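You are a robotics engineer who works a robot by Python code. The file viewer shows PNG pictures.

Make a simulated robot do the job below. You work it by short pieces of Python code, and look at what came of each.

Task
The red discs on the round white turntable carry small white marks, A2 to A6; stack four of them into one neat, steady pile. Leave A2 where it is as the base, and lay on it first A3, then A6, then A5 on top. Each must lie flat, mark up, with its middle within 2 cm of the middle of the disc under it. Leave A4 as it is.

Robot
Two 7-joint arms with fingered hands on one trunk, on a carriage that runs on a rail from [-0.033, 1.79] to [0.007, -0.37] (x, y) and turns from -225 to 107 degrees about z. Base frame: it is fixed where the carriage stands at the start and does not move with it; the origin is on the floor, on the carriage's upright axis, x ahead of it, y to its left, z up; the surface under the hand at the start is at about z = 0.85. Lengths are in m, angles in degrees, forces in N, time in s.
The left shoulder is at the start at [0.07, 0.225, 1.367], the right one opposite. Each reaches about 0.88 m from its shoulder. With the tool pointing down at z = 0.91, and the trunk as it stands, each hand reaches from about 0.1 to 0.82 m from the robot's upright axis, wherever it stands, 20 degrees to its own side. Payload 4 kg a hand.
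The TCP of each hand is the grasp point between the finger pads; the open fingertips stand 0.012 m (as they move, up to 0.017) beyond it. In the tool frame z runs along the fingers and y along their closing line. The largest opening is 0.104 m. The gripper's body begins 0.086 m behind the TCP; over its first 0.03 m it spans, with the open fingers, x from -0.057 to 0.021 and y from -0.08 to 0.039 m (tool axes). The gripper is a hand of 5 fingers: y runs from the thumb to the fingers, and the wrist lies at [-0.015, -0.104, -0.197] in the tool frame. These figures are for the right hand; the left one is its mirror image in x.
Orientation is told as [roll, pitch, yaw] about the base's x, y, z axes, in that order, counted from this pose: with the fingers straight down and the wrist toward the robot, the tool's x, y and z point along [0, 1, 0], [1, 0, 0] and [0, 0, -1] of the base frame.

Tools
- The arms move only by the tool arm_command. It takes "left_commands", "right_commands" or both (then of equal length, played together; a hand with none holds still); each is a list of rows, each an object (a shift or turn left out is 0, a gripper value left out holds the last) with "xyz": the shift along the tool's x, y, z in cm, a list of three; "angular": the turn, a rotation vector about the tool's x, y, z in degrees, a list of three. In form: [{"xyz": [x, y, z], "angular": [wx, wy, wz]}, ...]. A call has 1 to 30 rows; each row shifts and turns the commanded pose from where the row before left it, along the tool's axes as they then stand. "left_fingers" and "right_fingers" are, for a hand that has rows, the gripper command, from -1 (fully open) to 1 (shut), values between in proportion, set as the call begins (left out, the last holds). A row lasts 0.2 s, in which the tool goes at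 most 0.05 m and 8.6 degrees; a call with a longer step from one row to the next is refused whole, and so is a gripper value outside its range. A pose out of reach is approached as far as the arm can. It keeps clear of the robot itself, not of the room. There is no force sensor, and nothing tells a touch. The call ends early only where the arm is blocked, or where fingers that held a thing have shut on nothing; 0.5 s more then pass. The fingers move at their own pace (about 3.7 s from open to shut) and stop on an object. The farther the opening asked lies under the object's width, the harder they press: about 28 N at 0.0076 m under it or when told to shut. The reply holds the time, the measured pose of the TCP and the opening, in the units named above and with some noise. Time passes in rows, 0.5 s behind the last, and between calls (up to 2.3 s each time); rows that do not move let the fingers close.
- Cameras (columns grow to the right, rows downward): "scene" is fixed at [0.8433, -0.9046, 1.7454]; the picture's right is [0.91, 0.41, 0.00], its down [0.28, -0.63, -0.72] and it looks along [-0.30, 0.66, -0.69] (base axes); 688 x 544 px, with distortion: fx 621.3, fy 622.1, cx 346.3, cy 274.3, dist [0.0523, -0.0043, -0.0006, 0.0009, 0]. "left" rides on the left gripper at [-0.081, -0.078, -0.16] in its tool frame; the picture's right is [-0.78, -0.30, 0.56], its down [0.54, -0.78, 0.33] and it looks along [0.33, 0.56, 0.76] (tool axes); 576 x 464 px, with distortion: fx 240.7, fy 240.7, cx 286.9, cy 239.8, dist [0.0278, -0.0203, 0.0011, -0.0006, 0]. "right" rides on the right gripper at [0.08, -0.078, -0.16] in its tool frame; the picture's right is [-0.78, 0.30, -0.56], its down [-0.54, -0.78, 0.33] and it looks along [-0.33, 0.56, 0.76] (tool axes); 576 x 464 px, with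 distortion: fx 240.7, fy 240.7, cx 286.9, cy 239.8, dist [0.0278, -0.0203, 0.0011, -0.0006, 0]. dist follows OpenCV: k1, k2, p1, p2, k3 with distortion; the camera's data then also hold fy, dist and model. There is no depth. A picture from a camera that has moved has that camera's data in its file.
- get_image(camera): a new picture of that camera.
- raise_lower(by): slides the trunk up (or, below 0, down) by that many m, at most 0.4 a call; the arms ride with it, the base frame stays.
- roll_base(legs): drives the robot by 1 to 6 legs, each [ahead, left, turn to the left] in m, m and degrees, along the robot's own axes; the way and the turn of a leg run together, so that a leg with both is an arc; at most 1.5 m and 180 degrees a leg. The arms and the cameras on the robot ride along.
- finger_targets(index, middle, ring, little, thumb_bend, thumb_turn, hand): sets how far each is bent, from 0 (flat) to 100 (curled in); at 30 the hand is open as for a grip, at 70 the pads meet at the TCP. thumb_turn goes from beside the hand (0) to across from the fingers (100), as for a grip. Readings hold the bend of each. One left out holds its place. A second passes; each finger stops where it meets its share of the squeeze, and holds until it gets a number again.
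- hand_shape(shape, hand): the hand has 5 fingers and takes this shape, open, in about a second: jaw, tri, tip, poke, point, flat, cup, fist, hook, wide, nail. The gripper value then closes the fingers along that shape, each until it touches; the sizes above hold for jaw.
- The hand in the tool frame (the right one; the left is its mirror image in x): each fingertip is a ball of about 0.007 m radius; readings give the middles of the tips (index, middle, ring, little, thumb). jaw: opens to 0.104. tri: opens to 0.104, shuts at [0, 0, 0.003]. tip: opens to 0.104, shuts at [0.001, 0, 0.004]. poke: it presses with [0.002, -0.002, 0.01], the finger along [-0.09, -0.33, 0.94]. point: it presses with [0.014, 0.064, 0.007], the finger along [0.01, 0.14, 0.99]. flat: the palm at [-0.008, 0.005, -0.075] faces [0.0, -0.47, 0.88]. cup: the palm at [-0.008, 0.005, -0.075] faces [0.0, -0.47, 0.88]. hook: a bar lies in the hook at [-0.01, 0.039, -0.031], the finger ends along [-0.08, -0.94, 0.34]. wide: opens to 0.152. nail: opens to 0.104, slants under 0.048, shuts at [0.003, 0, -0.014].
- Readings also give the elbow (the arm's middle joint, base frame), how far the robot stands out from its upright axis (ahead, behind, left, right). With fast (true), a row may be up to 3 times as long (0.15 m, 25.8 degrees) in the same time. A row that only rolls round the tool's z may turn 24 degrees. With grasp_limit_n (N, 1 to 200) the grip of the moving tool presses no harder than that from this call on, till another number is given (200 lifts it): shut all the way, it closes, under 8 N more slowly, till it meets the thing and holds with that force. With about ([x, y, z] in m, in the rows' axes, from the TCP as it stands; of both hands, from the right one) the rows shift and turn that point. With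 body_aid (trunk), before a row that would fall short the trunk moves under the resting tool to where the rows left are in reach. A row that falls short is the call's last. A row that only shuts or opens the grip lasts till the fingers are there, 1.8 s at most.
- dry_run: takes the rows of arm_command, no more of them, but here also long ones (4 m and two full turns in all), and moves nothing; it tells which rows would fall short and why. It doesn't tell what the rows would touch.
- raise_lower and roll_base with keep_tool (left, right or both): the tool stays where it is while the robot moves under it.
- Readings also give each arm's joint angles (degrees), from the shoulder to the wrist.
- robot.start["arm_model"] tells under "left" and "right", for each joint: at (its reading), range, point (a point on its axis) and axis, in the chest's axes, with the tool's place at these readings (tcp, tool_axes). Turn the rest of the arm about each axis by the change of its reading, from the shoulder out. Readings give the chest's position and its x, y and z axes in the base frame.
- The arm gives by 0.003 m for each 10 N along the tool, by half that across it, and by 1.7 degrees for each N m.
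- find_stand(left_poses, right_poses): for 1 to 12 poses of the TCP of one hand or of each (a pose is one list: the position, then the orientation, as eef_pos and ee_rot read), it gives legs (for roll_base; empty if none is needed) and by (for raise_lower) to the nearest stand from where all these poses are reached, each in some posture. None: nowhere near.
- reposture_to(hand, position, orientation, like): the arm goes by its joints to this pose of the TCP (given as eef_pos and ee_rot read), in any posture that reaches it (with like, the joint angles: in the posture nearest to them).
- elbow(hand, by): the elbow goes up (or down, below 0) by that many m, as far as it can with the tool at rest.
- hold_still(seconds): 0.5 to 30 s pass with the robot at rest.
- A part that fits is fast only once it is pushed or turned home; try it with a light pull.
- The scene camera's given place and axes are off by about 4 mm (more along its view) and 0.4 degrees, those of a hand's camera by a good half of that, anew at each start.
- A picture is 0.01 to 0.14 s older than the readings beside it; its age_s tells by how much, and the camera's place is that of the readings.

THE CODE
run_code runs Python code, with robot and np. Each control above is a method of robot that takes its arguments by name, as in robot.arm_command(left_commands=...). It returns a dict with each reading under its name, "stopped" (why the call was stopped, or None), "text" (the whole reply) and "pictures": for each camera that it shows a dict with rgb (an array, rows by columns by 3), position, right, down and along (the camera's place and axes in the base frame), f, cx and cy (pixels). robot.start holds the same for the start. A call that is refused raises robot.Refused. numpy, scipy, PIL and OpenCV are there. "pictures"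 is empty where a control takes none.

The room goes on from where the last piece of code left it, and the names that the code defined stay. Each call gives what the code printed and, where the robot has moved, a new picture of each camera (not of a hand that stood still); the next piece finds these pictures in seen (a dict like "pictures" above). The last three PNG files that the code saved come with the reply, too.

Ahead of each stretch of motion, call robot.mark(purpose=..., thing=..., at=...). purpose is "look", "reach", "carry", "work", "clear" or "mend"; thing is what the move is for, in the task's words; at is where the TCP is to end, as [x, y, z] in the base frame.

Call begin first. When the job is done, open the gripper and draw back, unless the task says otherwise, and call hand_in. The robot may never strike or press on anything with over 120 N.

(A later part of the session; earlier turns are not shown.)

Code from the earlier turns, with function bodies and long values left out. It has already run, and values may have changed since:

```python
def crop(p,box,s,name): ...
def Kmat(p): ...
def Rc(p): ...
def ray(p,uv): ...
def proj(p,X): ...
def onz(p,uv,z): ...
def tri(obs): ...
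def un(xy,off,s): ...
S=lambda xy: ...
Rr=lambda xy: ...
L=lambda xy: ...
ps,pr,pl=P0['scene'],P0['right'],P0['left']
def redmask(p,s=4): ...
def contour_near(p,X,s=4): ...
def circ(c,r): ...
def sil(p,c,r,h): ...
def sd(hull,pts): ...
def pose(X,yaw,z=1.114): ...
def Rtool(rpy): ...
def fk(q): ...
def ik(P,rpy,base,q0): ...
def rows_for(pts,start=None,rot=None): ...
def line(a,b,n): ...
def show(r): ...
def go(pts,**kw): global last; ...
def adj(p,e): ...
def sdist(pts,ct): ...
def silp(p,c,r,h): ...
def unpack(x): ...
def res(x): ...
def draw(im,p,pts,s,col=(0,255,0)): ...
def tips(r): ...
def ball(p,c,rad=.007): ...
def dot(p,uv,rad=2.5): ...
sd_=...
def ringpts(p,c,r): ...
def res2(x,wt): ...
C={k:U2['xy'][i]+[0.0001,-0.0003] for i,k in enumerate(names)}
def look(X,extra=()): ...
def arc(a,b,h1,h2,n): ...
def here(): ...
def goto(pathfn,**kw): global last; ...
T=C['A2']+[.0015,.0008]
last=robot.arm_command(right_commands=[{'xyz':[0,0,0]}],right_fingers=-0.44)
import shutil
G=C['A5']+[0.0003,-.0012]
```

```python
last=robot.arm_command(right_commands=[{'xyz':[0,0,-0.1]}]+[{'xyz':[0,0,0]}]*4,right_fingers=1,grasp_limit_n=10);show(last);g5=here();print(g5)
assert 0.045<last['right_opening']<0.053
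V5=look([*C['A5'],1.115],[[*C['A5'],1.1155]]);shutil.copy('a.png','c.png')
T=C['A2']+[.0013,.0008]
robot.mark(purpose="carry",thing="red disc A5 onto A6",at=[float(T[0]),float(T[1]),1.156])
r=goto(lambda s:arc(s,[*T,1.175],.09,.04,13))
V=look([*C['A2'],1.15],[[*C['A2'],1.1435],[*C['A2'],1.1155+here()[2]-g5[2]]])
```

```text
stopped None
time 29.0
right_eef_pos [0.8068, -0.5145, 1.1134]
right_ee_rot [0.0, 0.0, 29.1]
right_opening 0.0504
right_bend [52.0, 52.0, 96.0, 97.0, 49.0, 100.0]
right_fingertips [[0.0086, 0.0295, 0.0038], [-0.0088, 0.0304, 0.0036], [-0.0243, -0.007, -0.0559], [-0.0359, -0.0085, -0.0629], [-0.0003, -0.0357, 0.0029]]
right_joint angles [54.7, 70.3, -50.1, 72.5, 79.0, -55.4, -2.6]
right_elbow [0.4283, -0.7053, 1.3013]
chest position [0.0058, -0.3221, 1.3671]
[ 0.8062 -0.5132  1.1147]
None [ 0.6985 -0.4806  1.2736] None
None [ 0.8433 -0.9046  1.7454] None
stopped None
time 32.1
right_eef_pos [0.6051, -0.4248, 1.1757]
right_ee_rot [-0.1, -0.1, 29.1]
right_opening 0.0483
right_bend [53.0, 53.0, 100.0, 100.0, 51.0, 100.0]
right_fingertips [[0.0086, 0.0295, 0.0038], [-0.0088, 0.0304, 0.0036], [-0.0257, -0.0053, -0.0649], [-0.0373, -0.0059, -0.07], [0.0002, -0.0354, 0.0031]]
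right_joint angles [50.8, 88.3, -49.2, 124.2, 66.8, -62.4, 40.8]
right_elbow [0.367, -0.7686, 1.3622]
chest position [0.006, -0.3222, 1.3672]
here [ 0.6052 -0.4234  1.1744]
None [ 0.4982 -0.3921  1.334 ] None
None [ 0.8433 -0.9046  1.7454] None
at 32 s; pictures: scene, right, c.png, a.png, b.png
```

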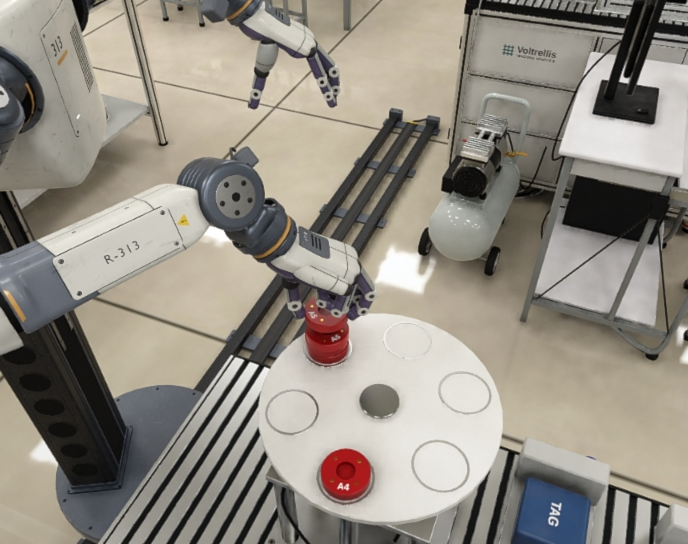

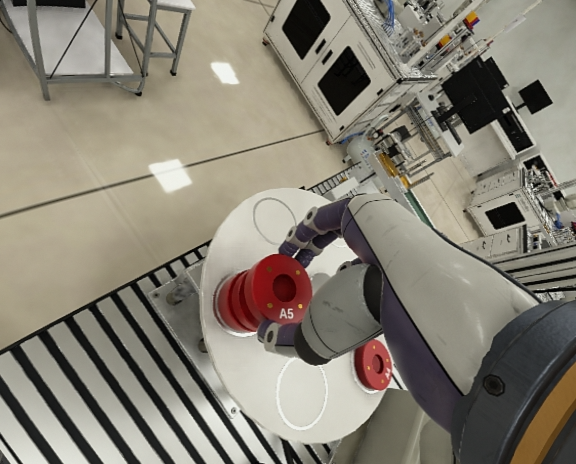

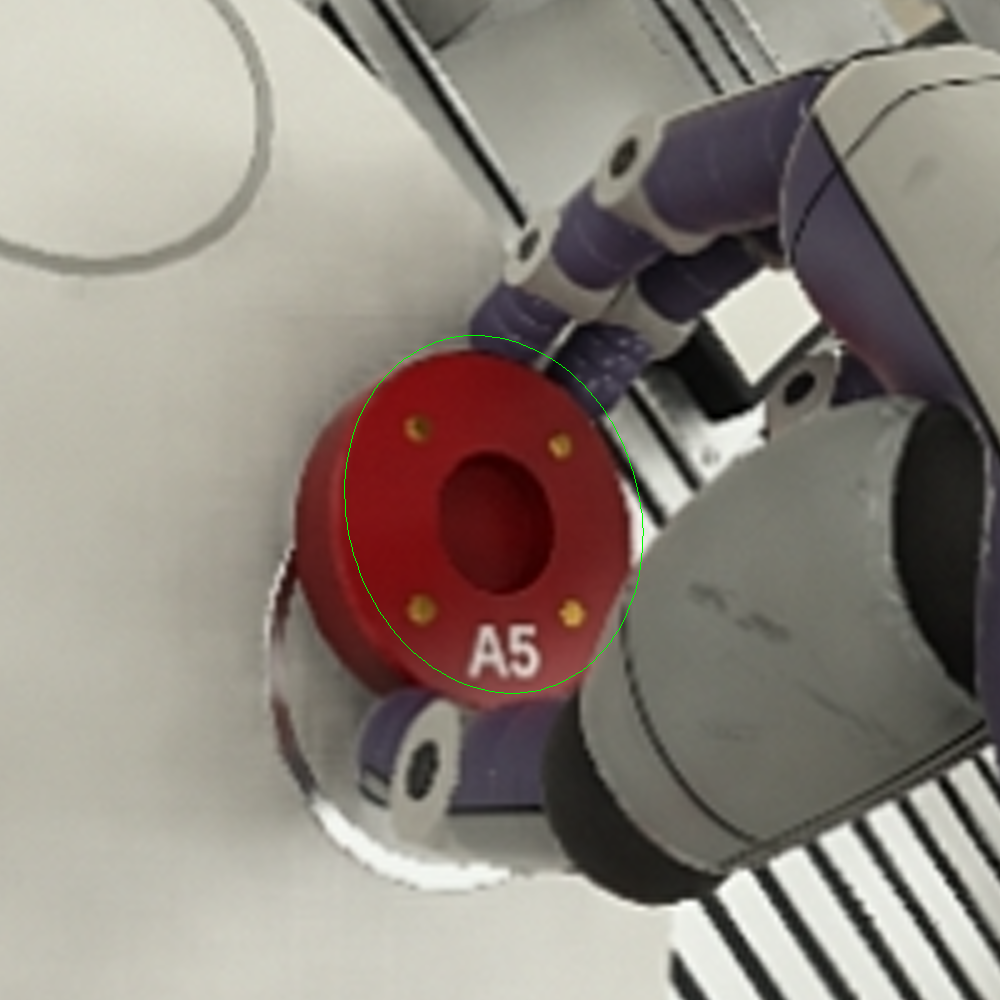

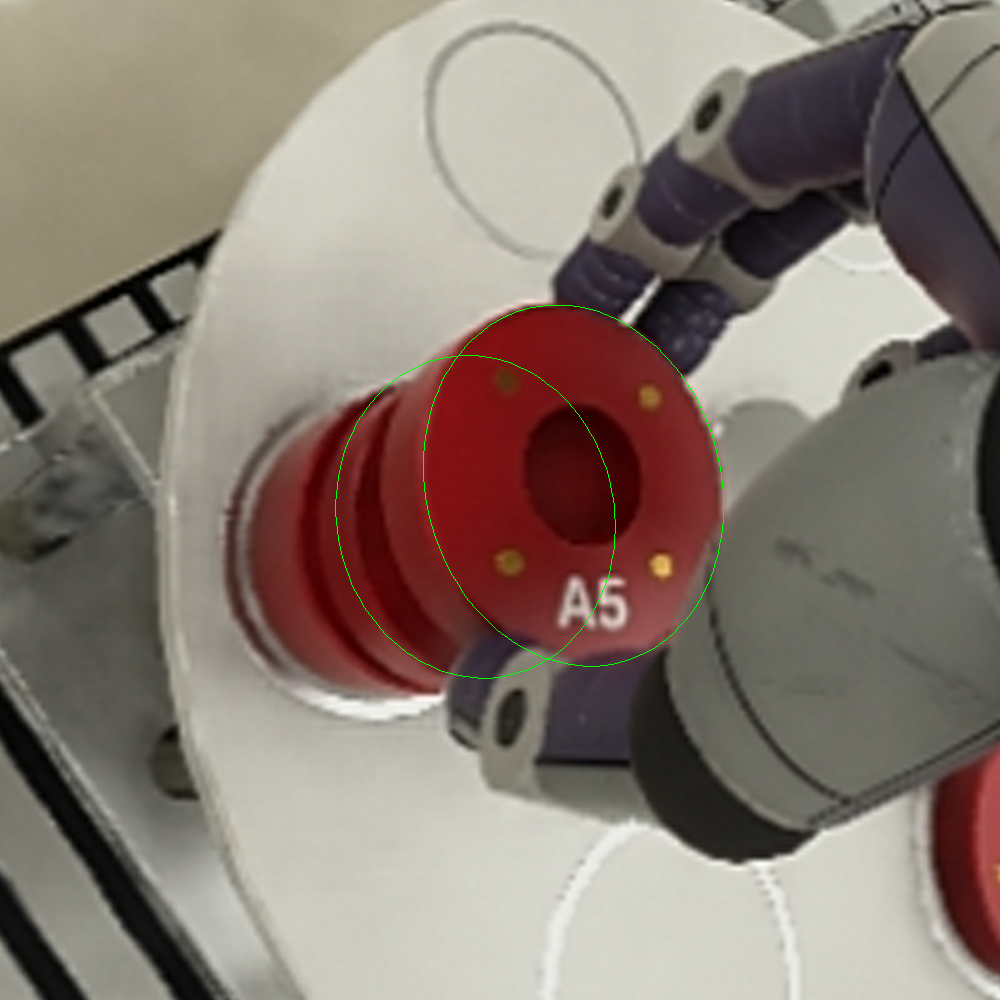

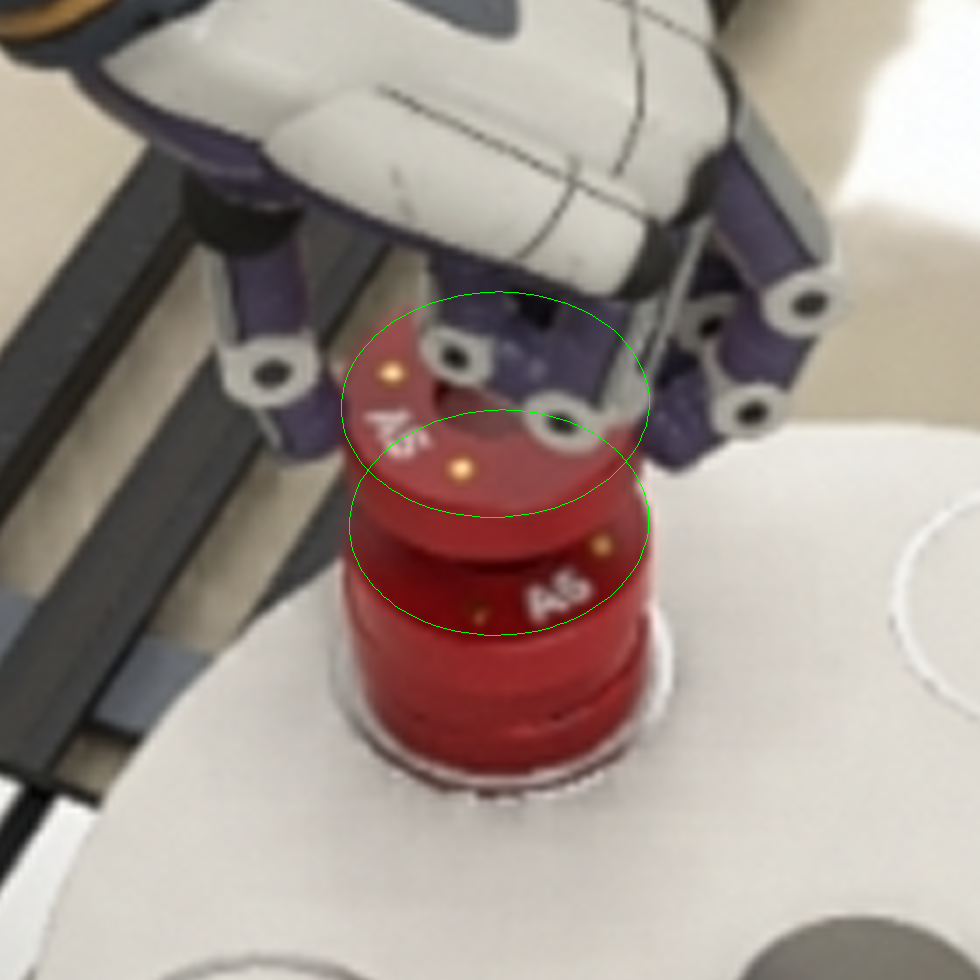

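```python
r=goto(lambda s:line(s,s+[.0009,-.0007,-.0185],4))
V=look([*C['A2'],1.15],[[*C['A2'],1.1575]])
```

```text
stopped None
time 33.3
right_eef_pos [0.6066, -0.4247, 1.1573]
right_ee_rot [0.0, 0.0, 29.1]
right_opening 0.0483
right_bend [53.0, 53.0, 100.0, 100.0, 51.0, 100.0]
right_fingertips [[0.0086, 0.0295, 0.0038], [-0.0088, 0.0304, 0.0036], [-0.0257, -0.0053, -0.0649], [-0.0373, -0.0059, -0.07], [0.0002, -0.0354, 0.0031]]
right_joint angles [48.9, 88.5, -50.7, 123.9, 64.5, -59.6, 41.8]
right_elbow [0.367, -0.7686, 1.3622]
chest position [0.0059, -0.3221, 1.3671]
here [ 0.6066 -0.4252  1.1572]
None [ 0.4979 -0.3932  1.3168] None
None [ 0.8433 -0.9046  1.7454] None
at 33 s; pictures: scene, right, a.png, b.png
```

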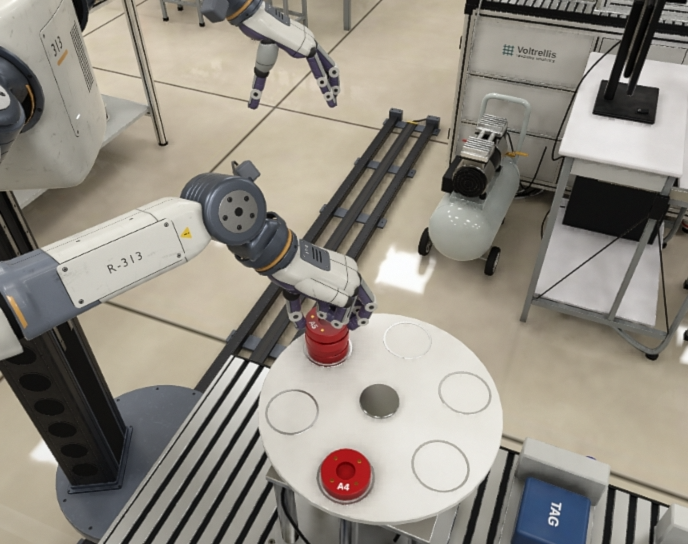

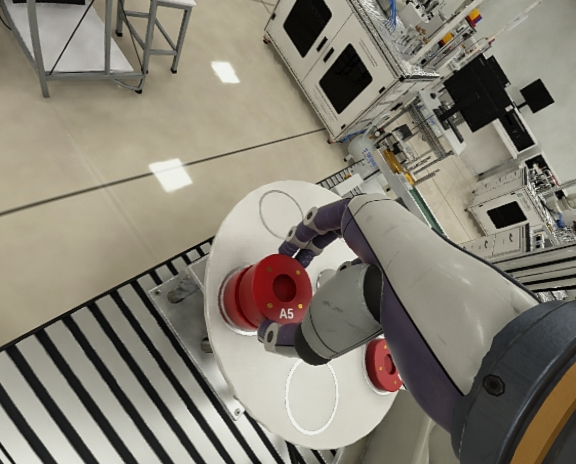

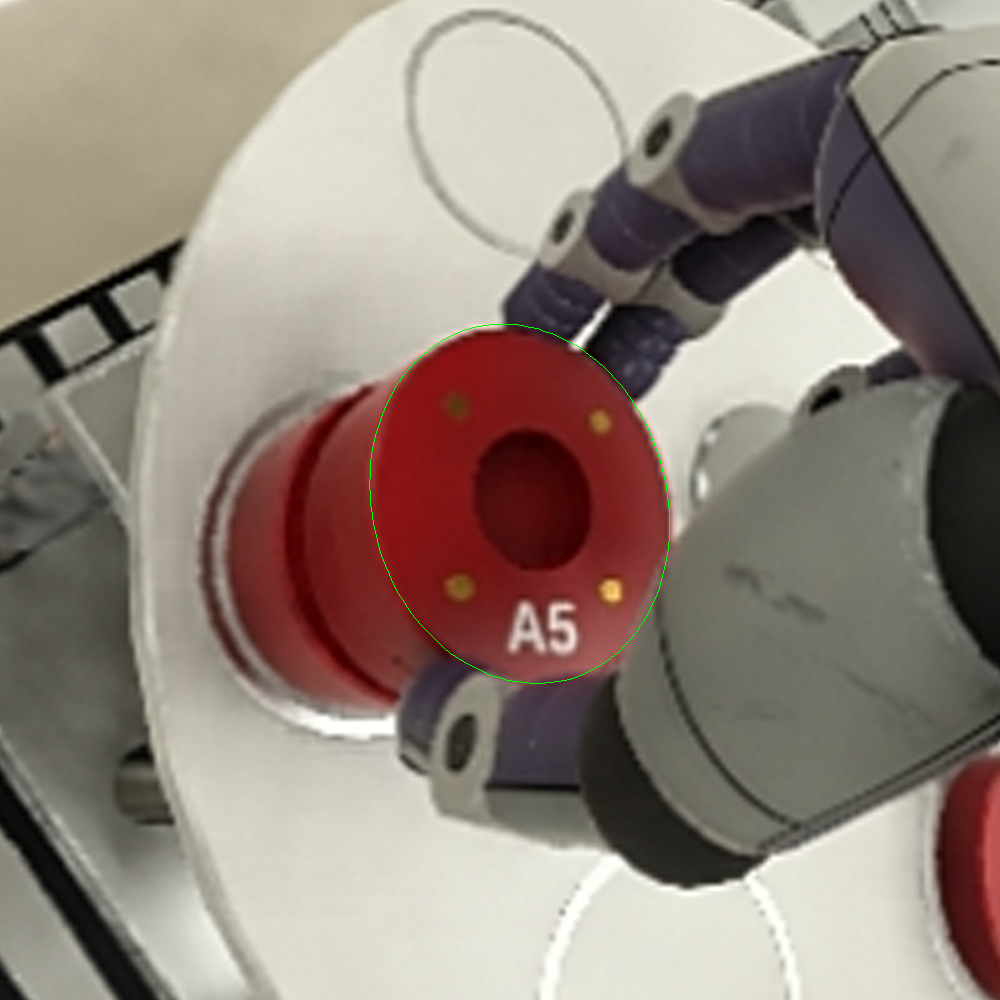

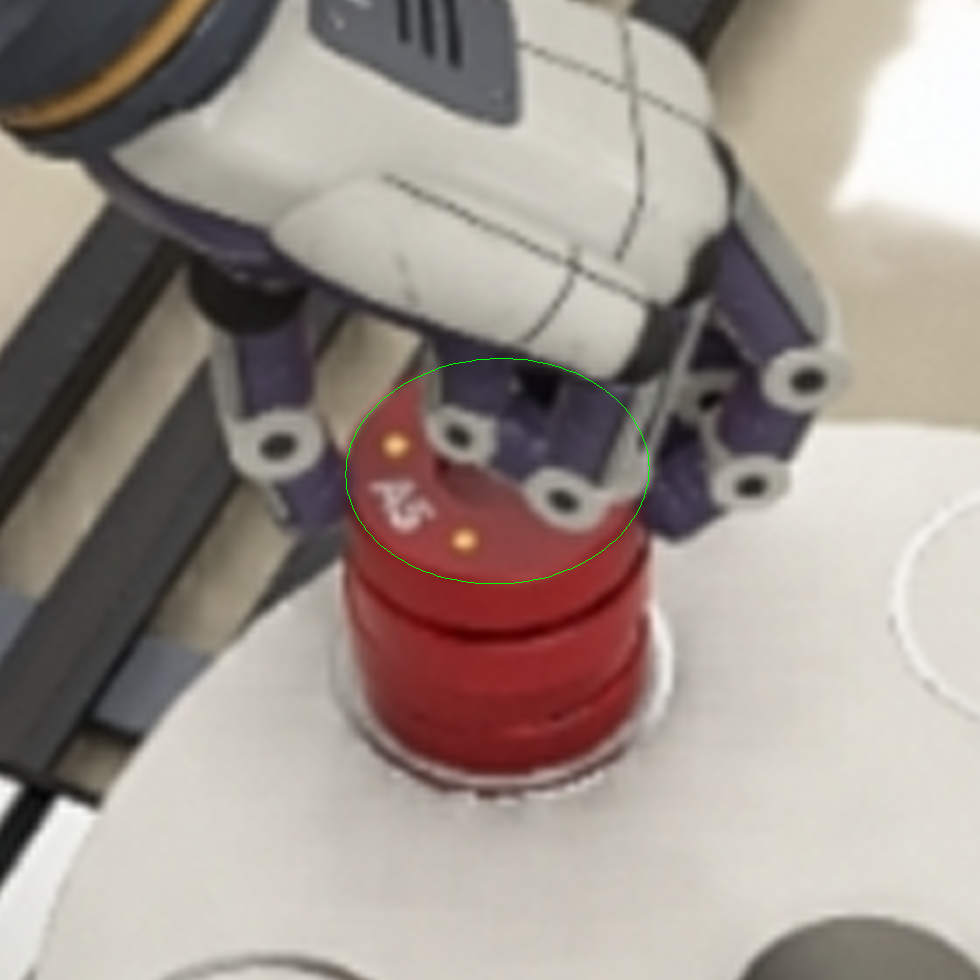

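```python
E=np.array([0.545,-0.46,1.30])
robot.mark(purpose="clear",thing="the pile of red discs",at=[float(v) for v in E])
last=robot.arm_command(right_commands=[{'xyz':[0,0,0]}],right_fingers=-0.44);show(last)
assert last['right_opening']>0.066
r=goto(lambda s:arc(s,E,.09,0,7),right_fingers=-1)
V=look([*C['A2'],1.14],[])
```

```text
stopped None
time 34.7
right_eef_pos [0.6065, -0.4245, 1.1574]
right_ee_rot [0.0, 0.0, 29.1]
right_opening 0.0769
right_bend [41.0, 41.0, 96.0, 97.0, 40.0, 99.0]
right_fingertips [[0.0071, 0.045, 0.0048], [-0.0083, 0.045, 0.0039], [-0.0253, -0.0069, -0.0566], [-0.0357, -0.0082, -0.0627], [-0.0007, -0.0458, 0.0036]]
right_joint angles [48.9, 88.5, -50.7, 124.0, 64.5, -59.7, 41.8]
right_elbow [0.367, -0.7686, 1.3622]
chest position [0.0058, -0.3221, 1.3672]
stopped None
time 36.7
right_eef_pos [0.5448, -0.4609, 1.3006]
right_ee_rot [-0.1, 0.0, 29.1]
right_opening 0.0983
right_bend [30.0, 30.0, 95.0, 96.0, 34.0, 97.0]
right_fingertips [[0.0091, 0.0584, 0.0031], [-0.0077, 0.0586, 0.0041], [-0.0254, -0.0073, -0.0549], [-0.0367, -0.0087, -0.0622], [0.0001, -0.0603, 0.002]]
right_joint angles [66.0, 98.0, -39.8, 130.1, 88.5, -77.4, 35.7]
right_elbow [0.317, -0.7924, 1.397]
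chest position [0.0058, -0.322, 1.3667]
here [ 0.5445 -0.4603  1.3013]
None [ 0.4372 -0.4286  1.461 ] None
None [ 0.8433 -0.9046  1.7454] None
at 37 s; pictures: scene, right, a.png, b.png
```

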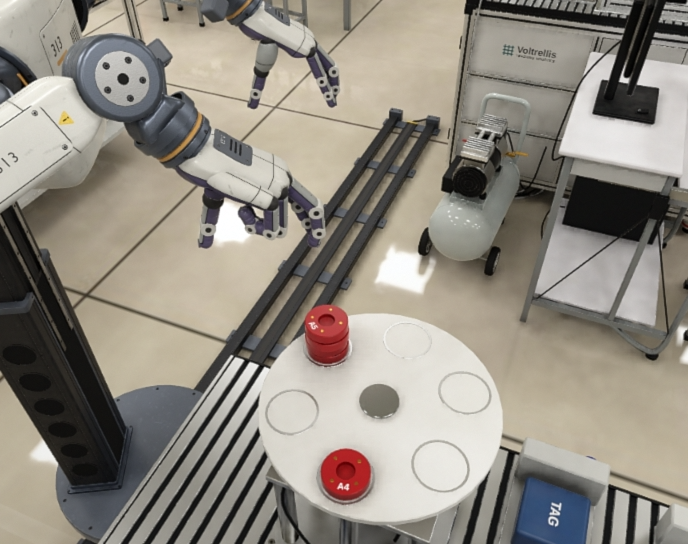

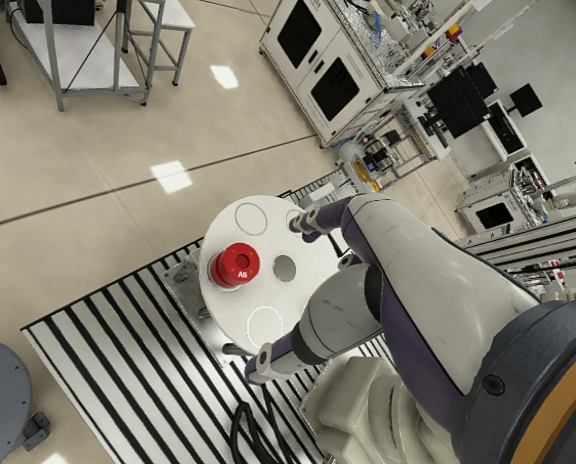

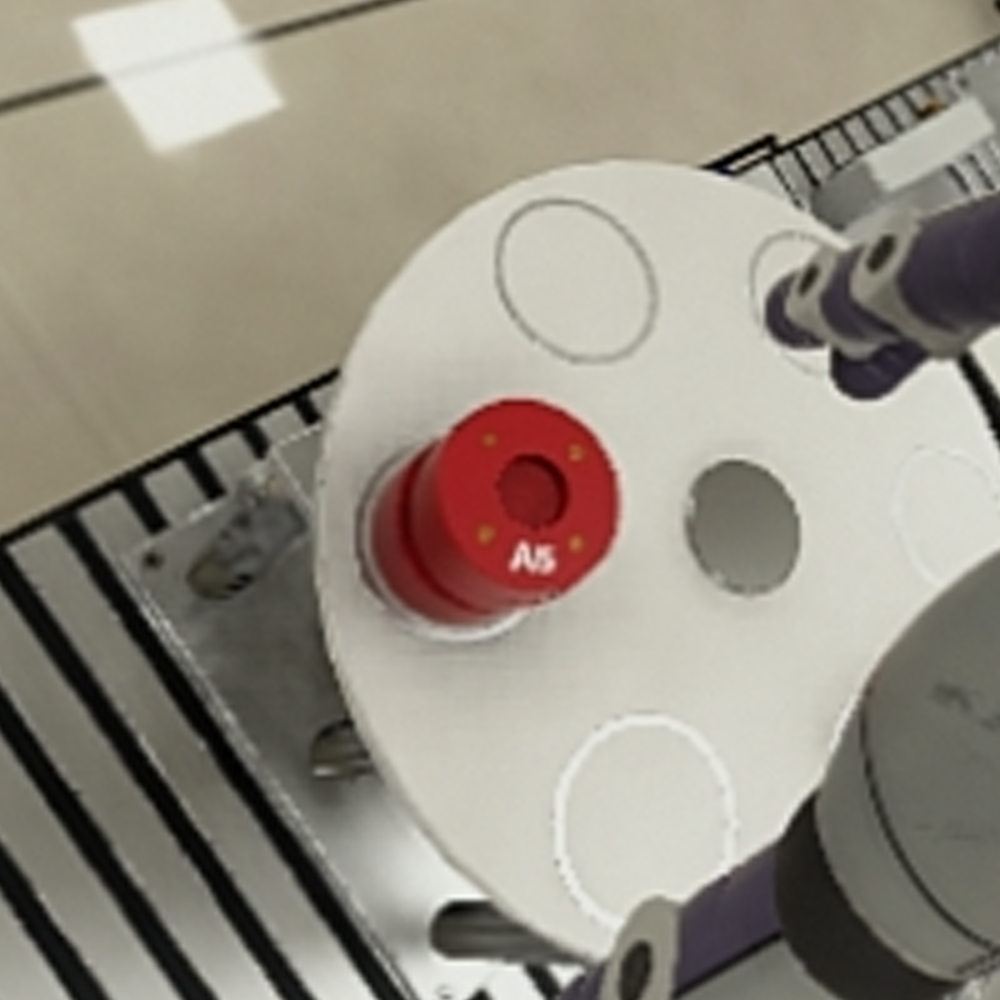

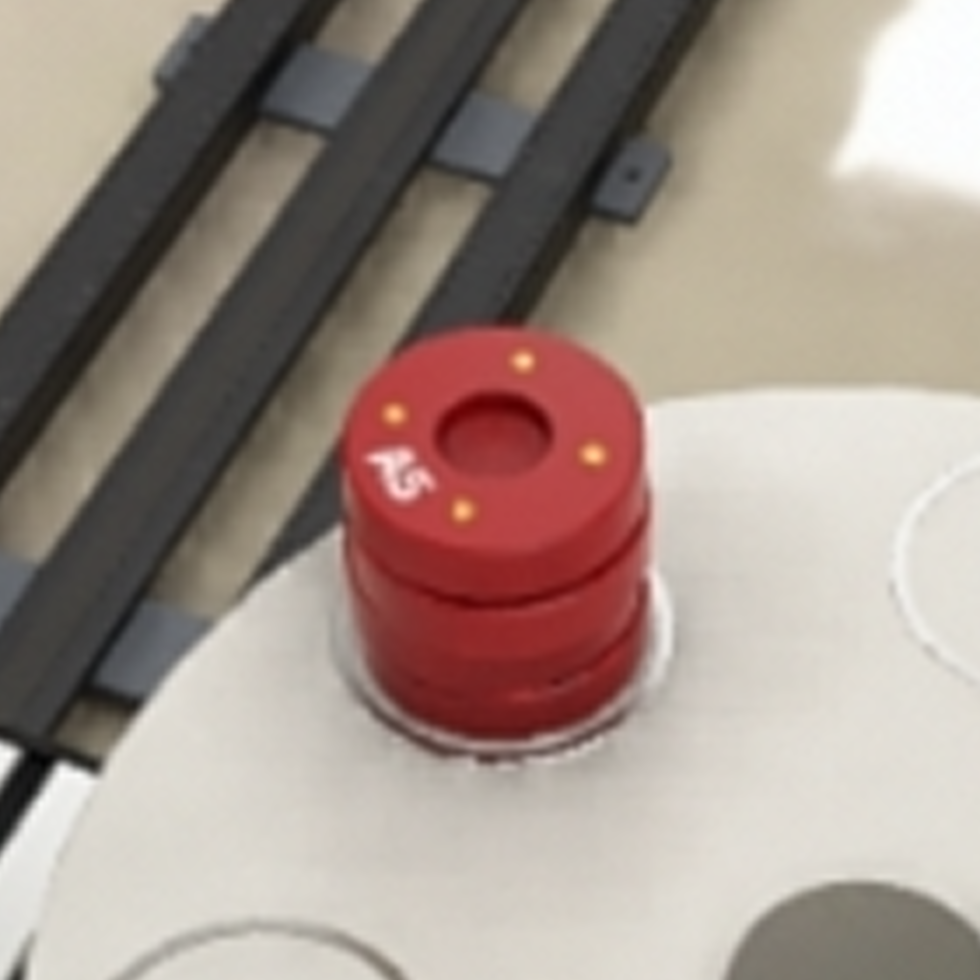

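```python
s_,r_=V['scene'],V['right']
os_=proj(s_,[*C['A2'],1.14]).astype(int)-70;or_=proj(r_,[*C['A2'],1.14]).astype(int)-100
X=np.array([tri([(s_,dot(s_,un(a,os_,7))),(r_,dot(r_,un(b,or_,5)))])[0] for a,b in zip([(523,360),(594,454),(463,510),(394,413)],[(490,440),(576,453),(576,544),(486,535)])])
print(X,'\ntop middle',X.mean(0),'off A2',X.mean(0)[:2]-C['A2'])
print('A4 dots shift px',[np.round(dot(s_,S(v))-dot(ps,S(v)),1) for v in sd_['A4']])
```

```text
[[ 0.6012 -0.408   1.1585]
 [ 0.6224 -0.4236  1.1581]
 [ 0.6066 -0.4452  1.1581]
 [ 0.5851 -0.4294  1.1582]] 
top middle [ 0.6038 -0.4265  1.1582] off A2 [-0.0001 -0.0009]
A4 dots shift px [array([-0.2, -0.2]), array([-0., -0.]), array([ 0., -0.]), array([0.1, 0.1])]
at 37 s; pictures: none, as the robot has not moved
```

Request:
hand_in()

```text
Handed in.
```

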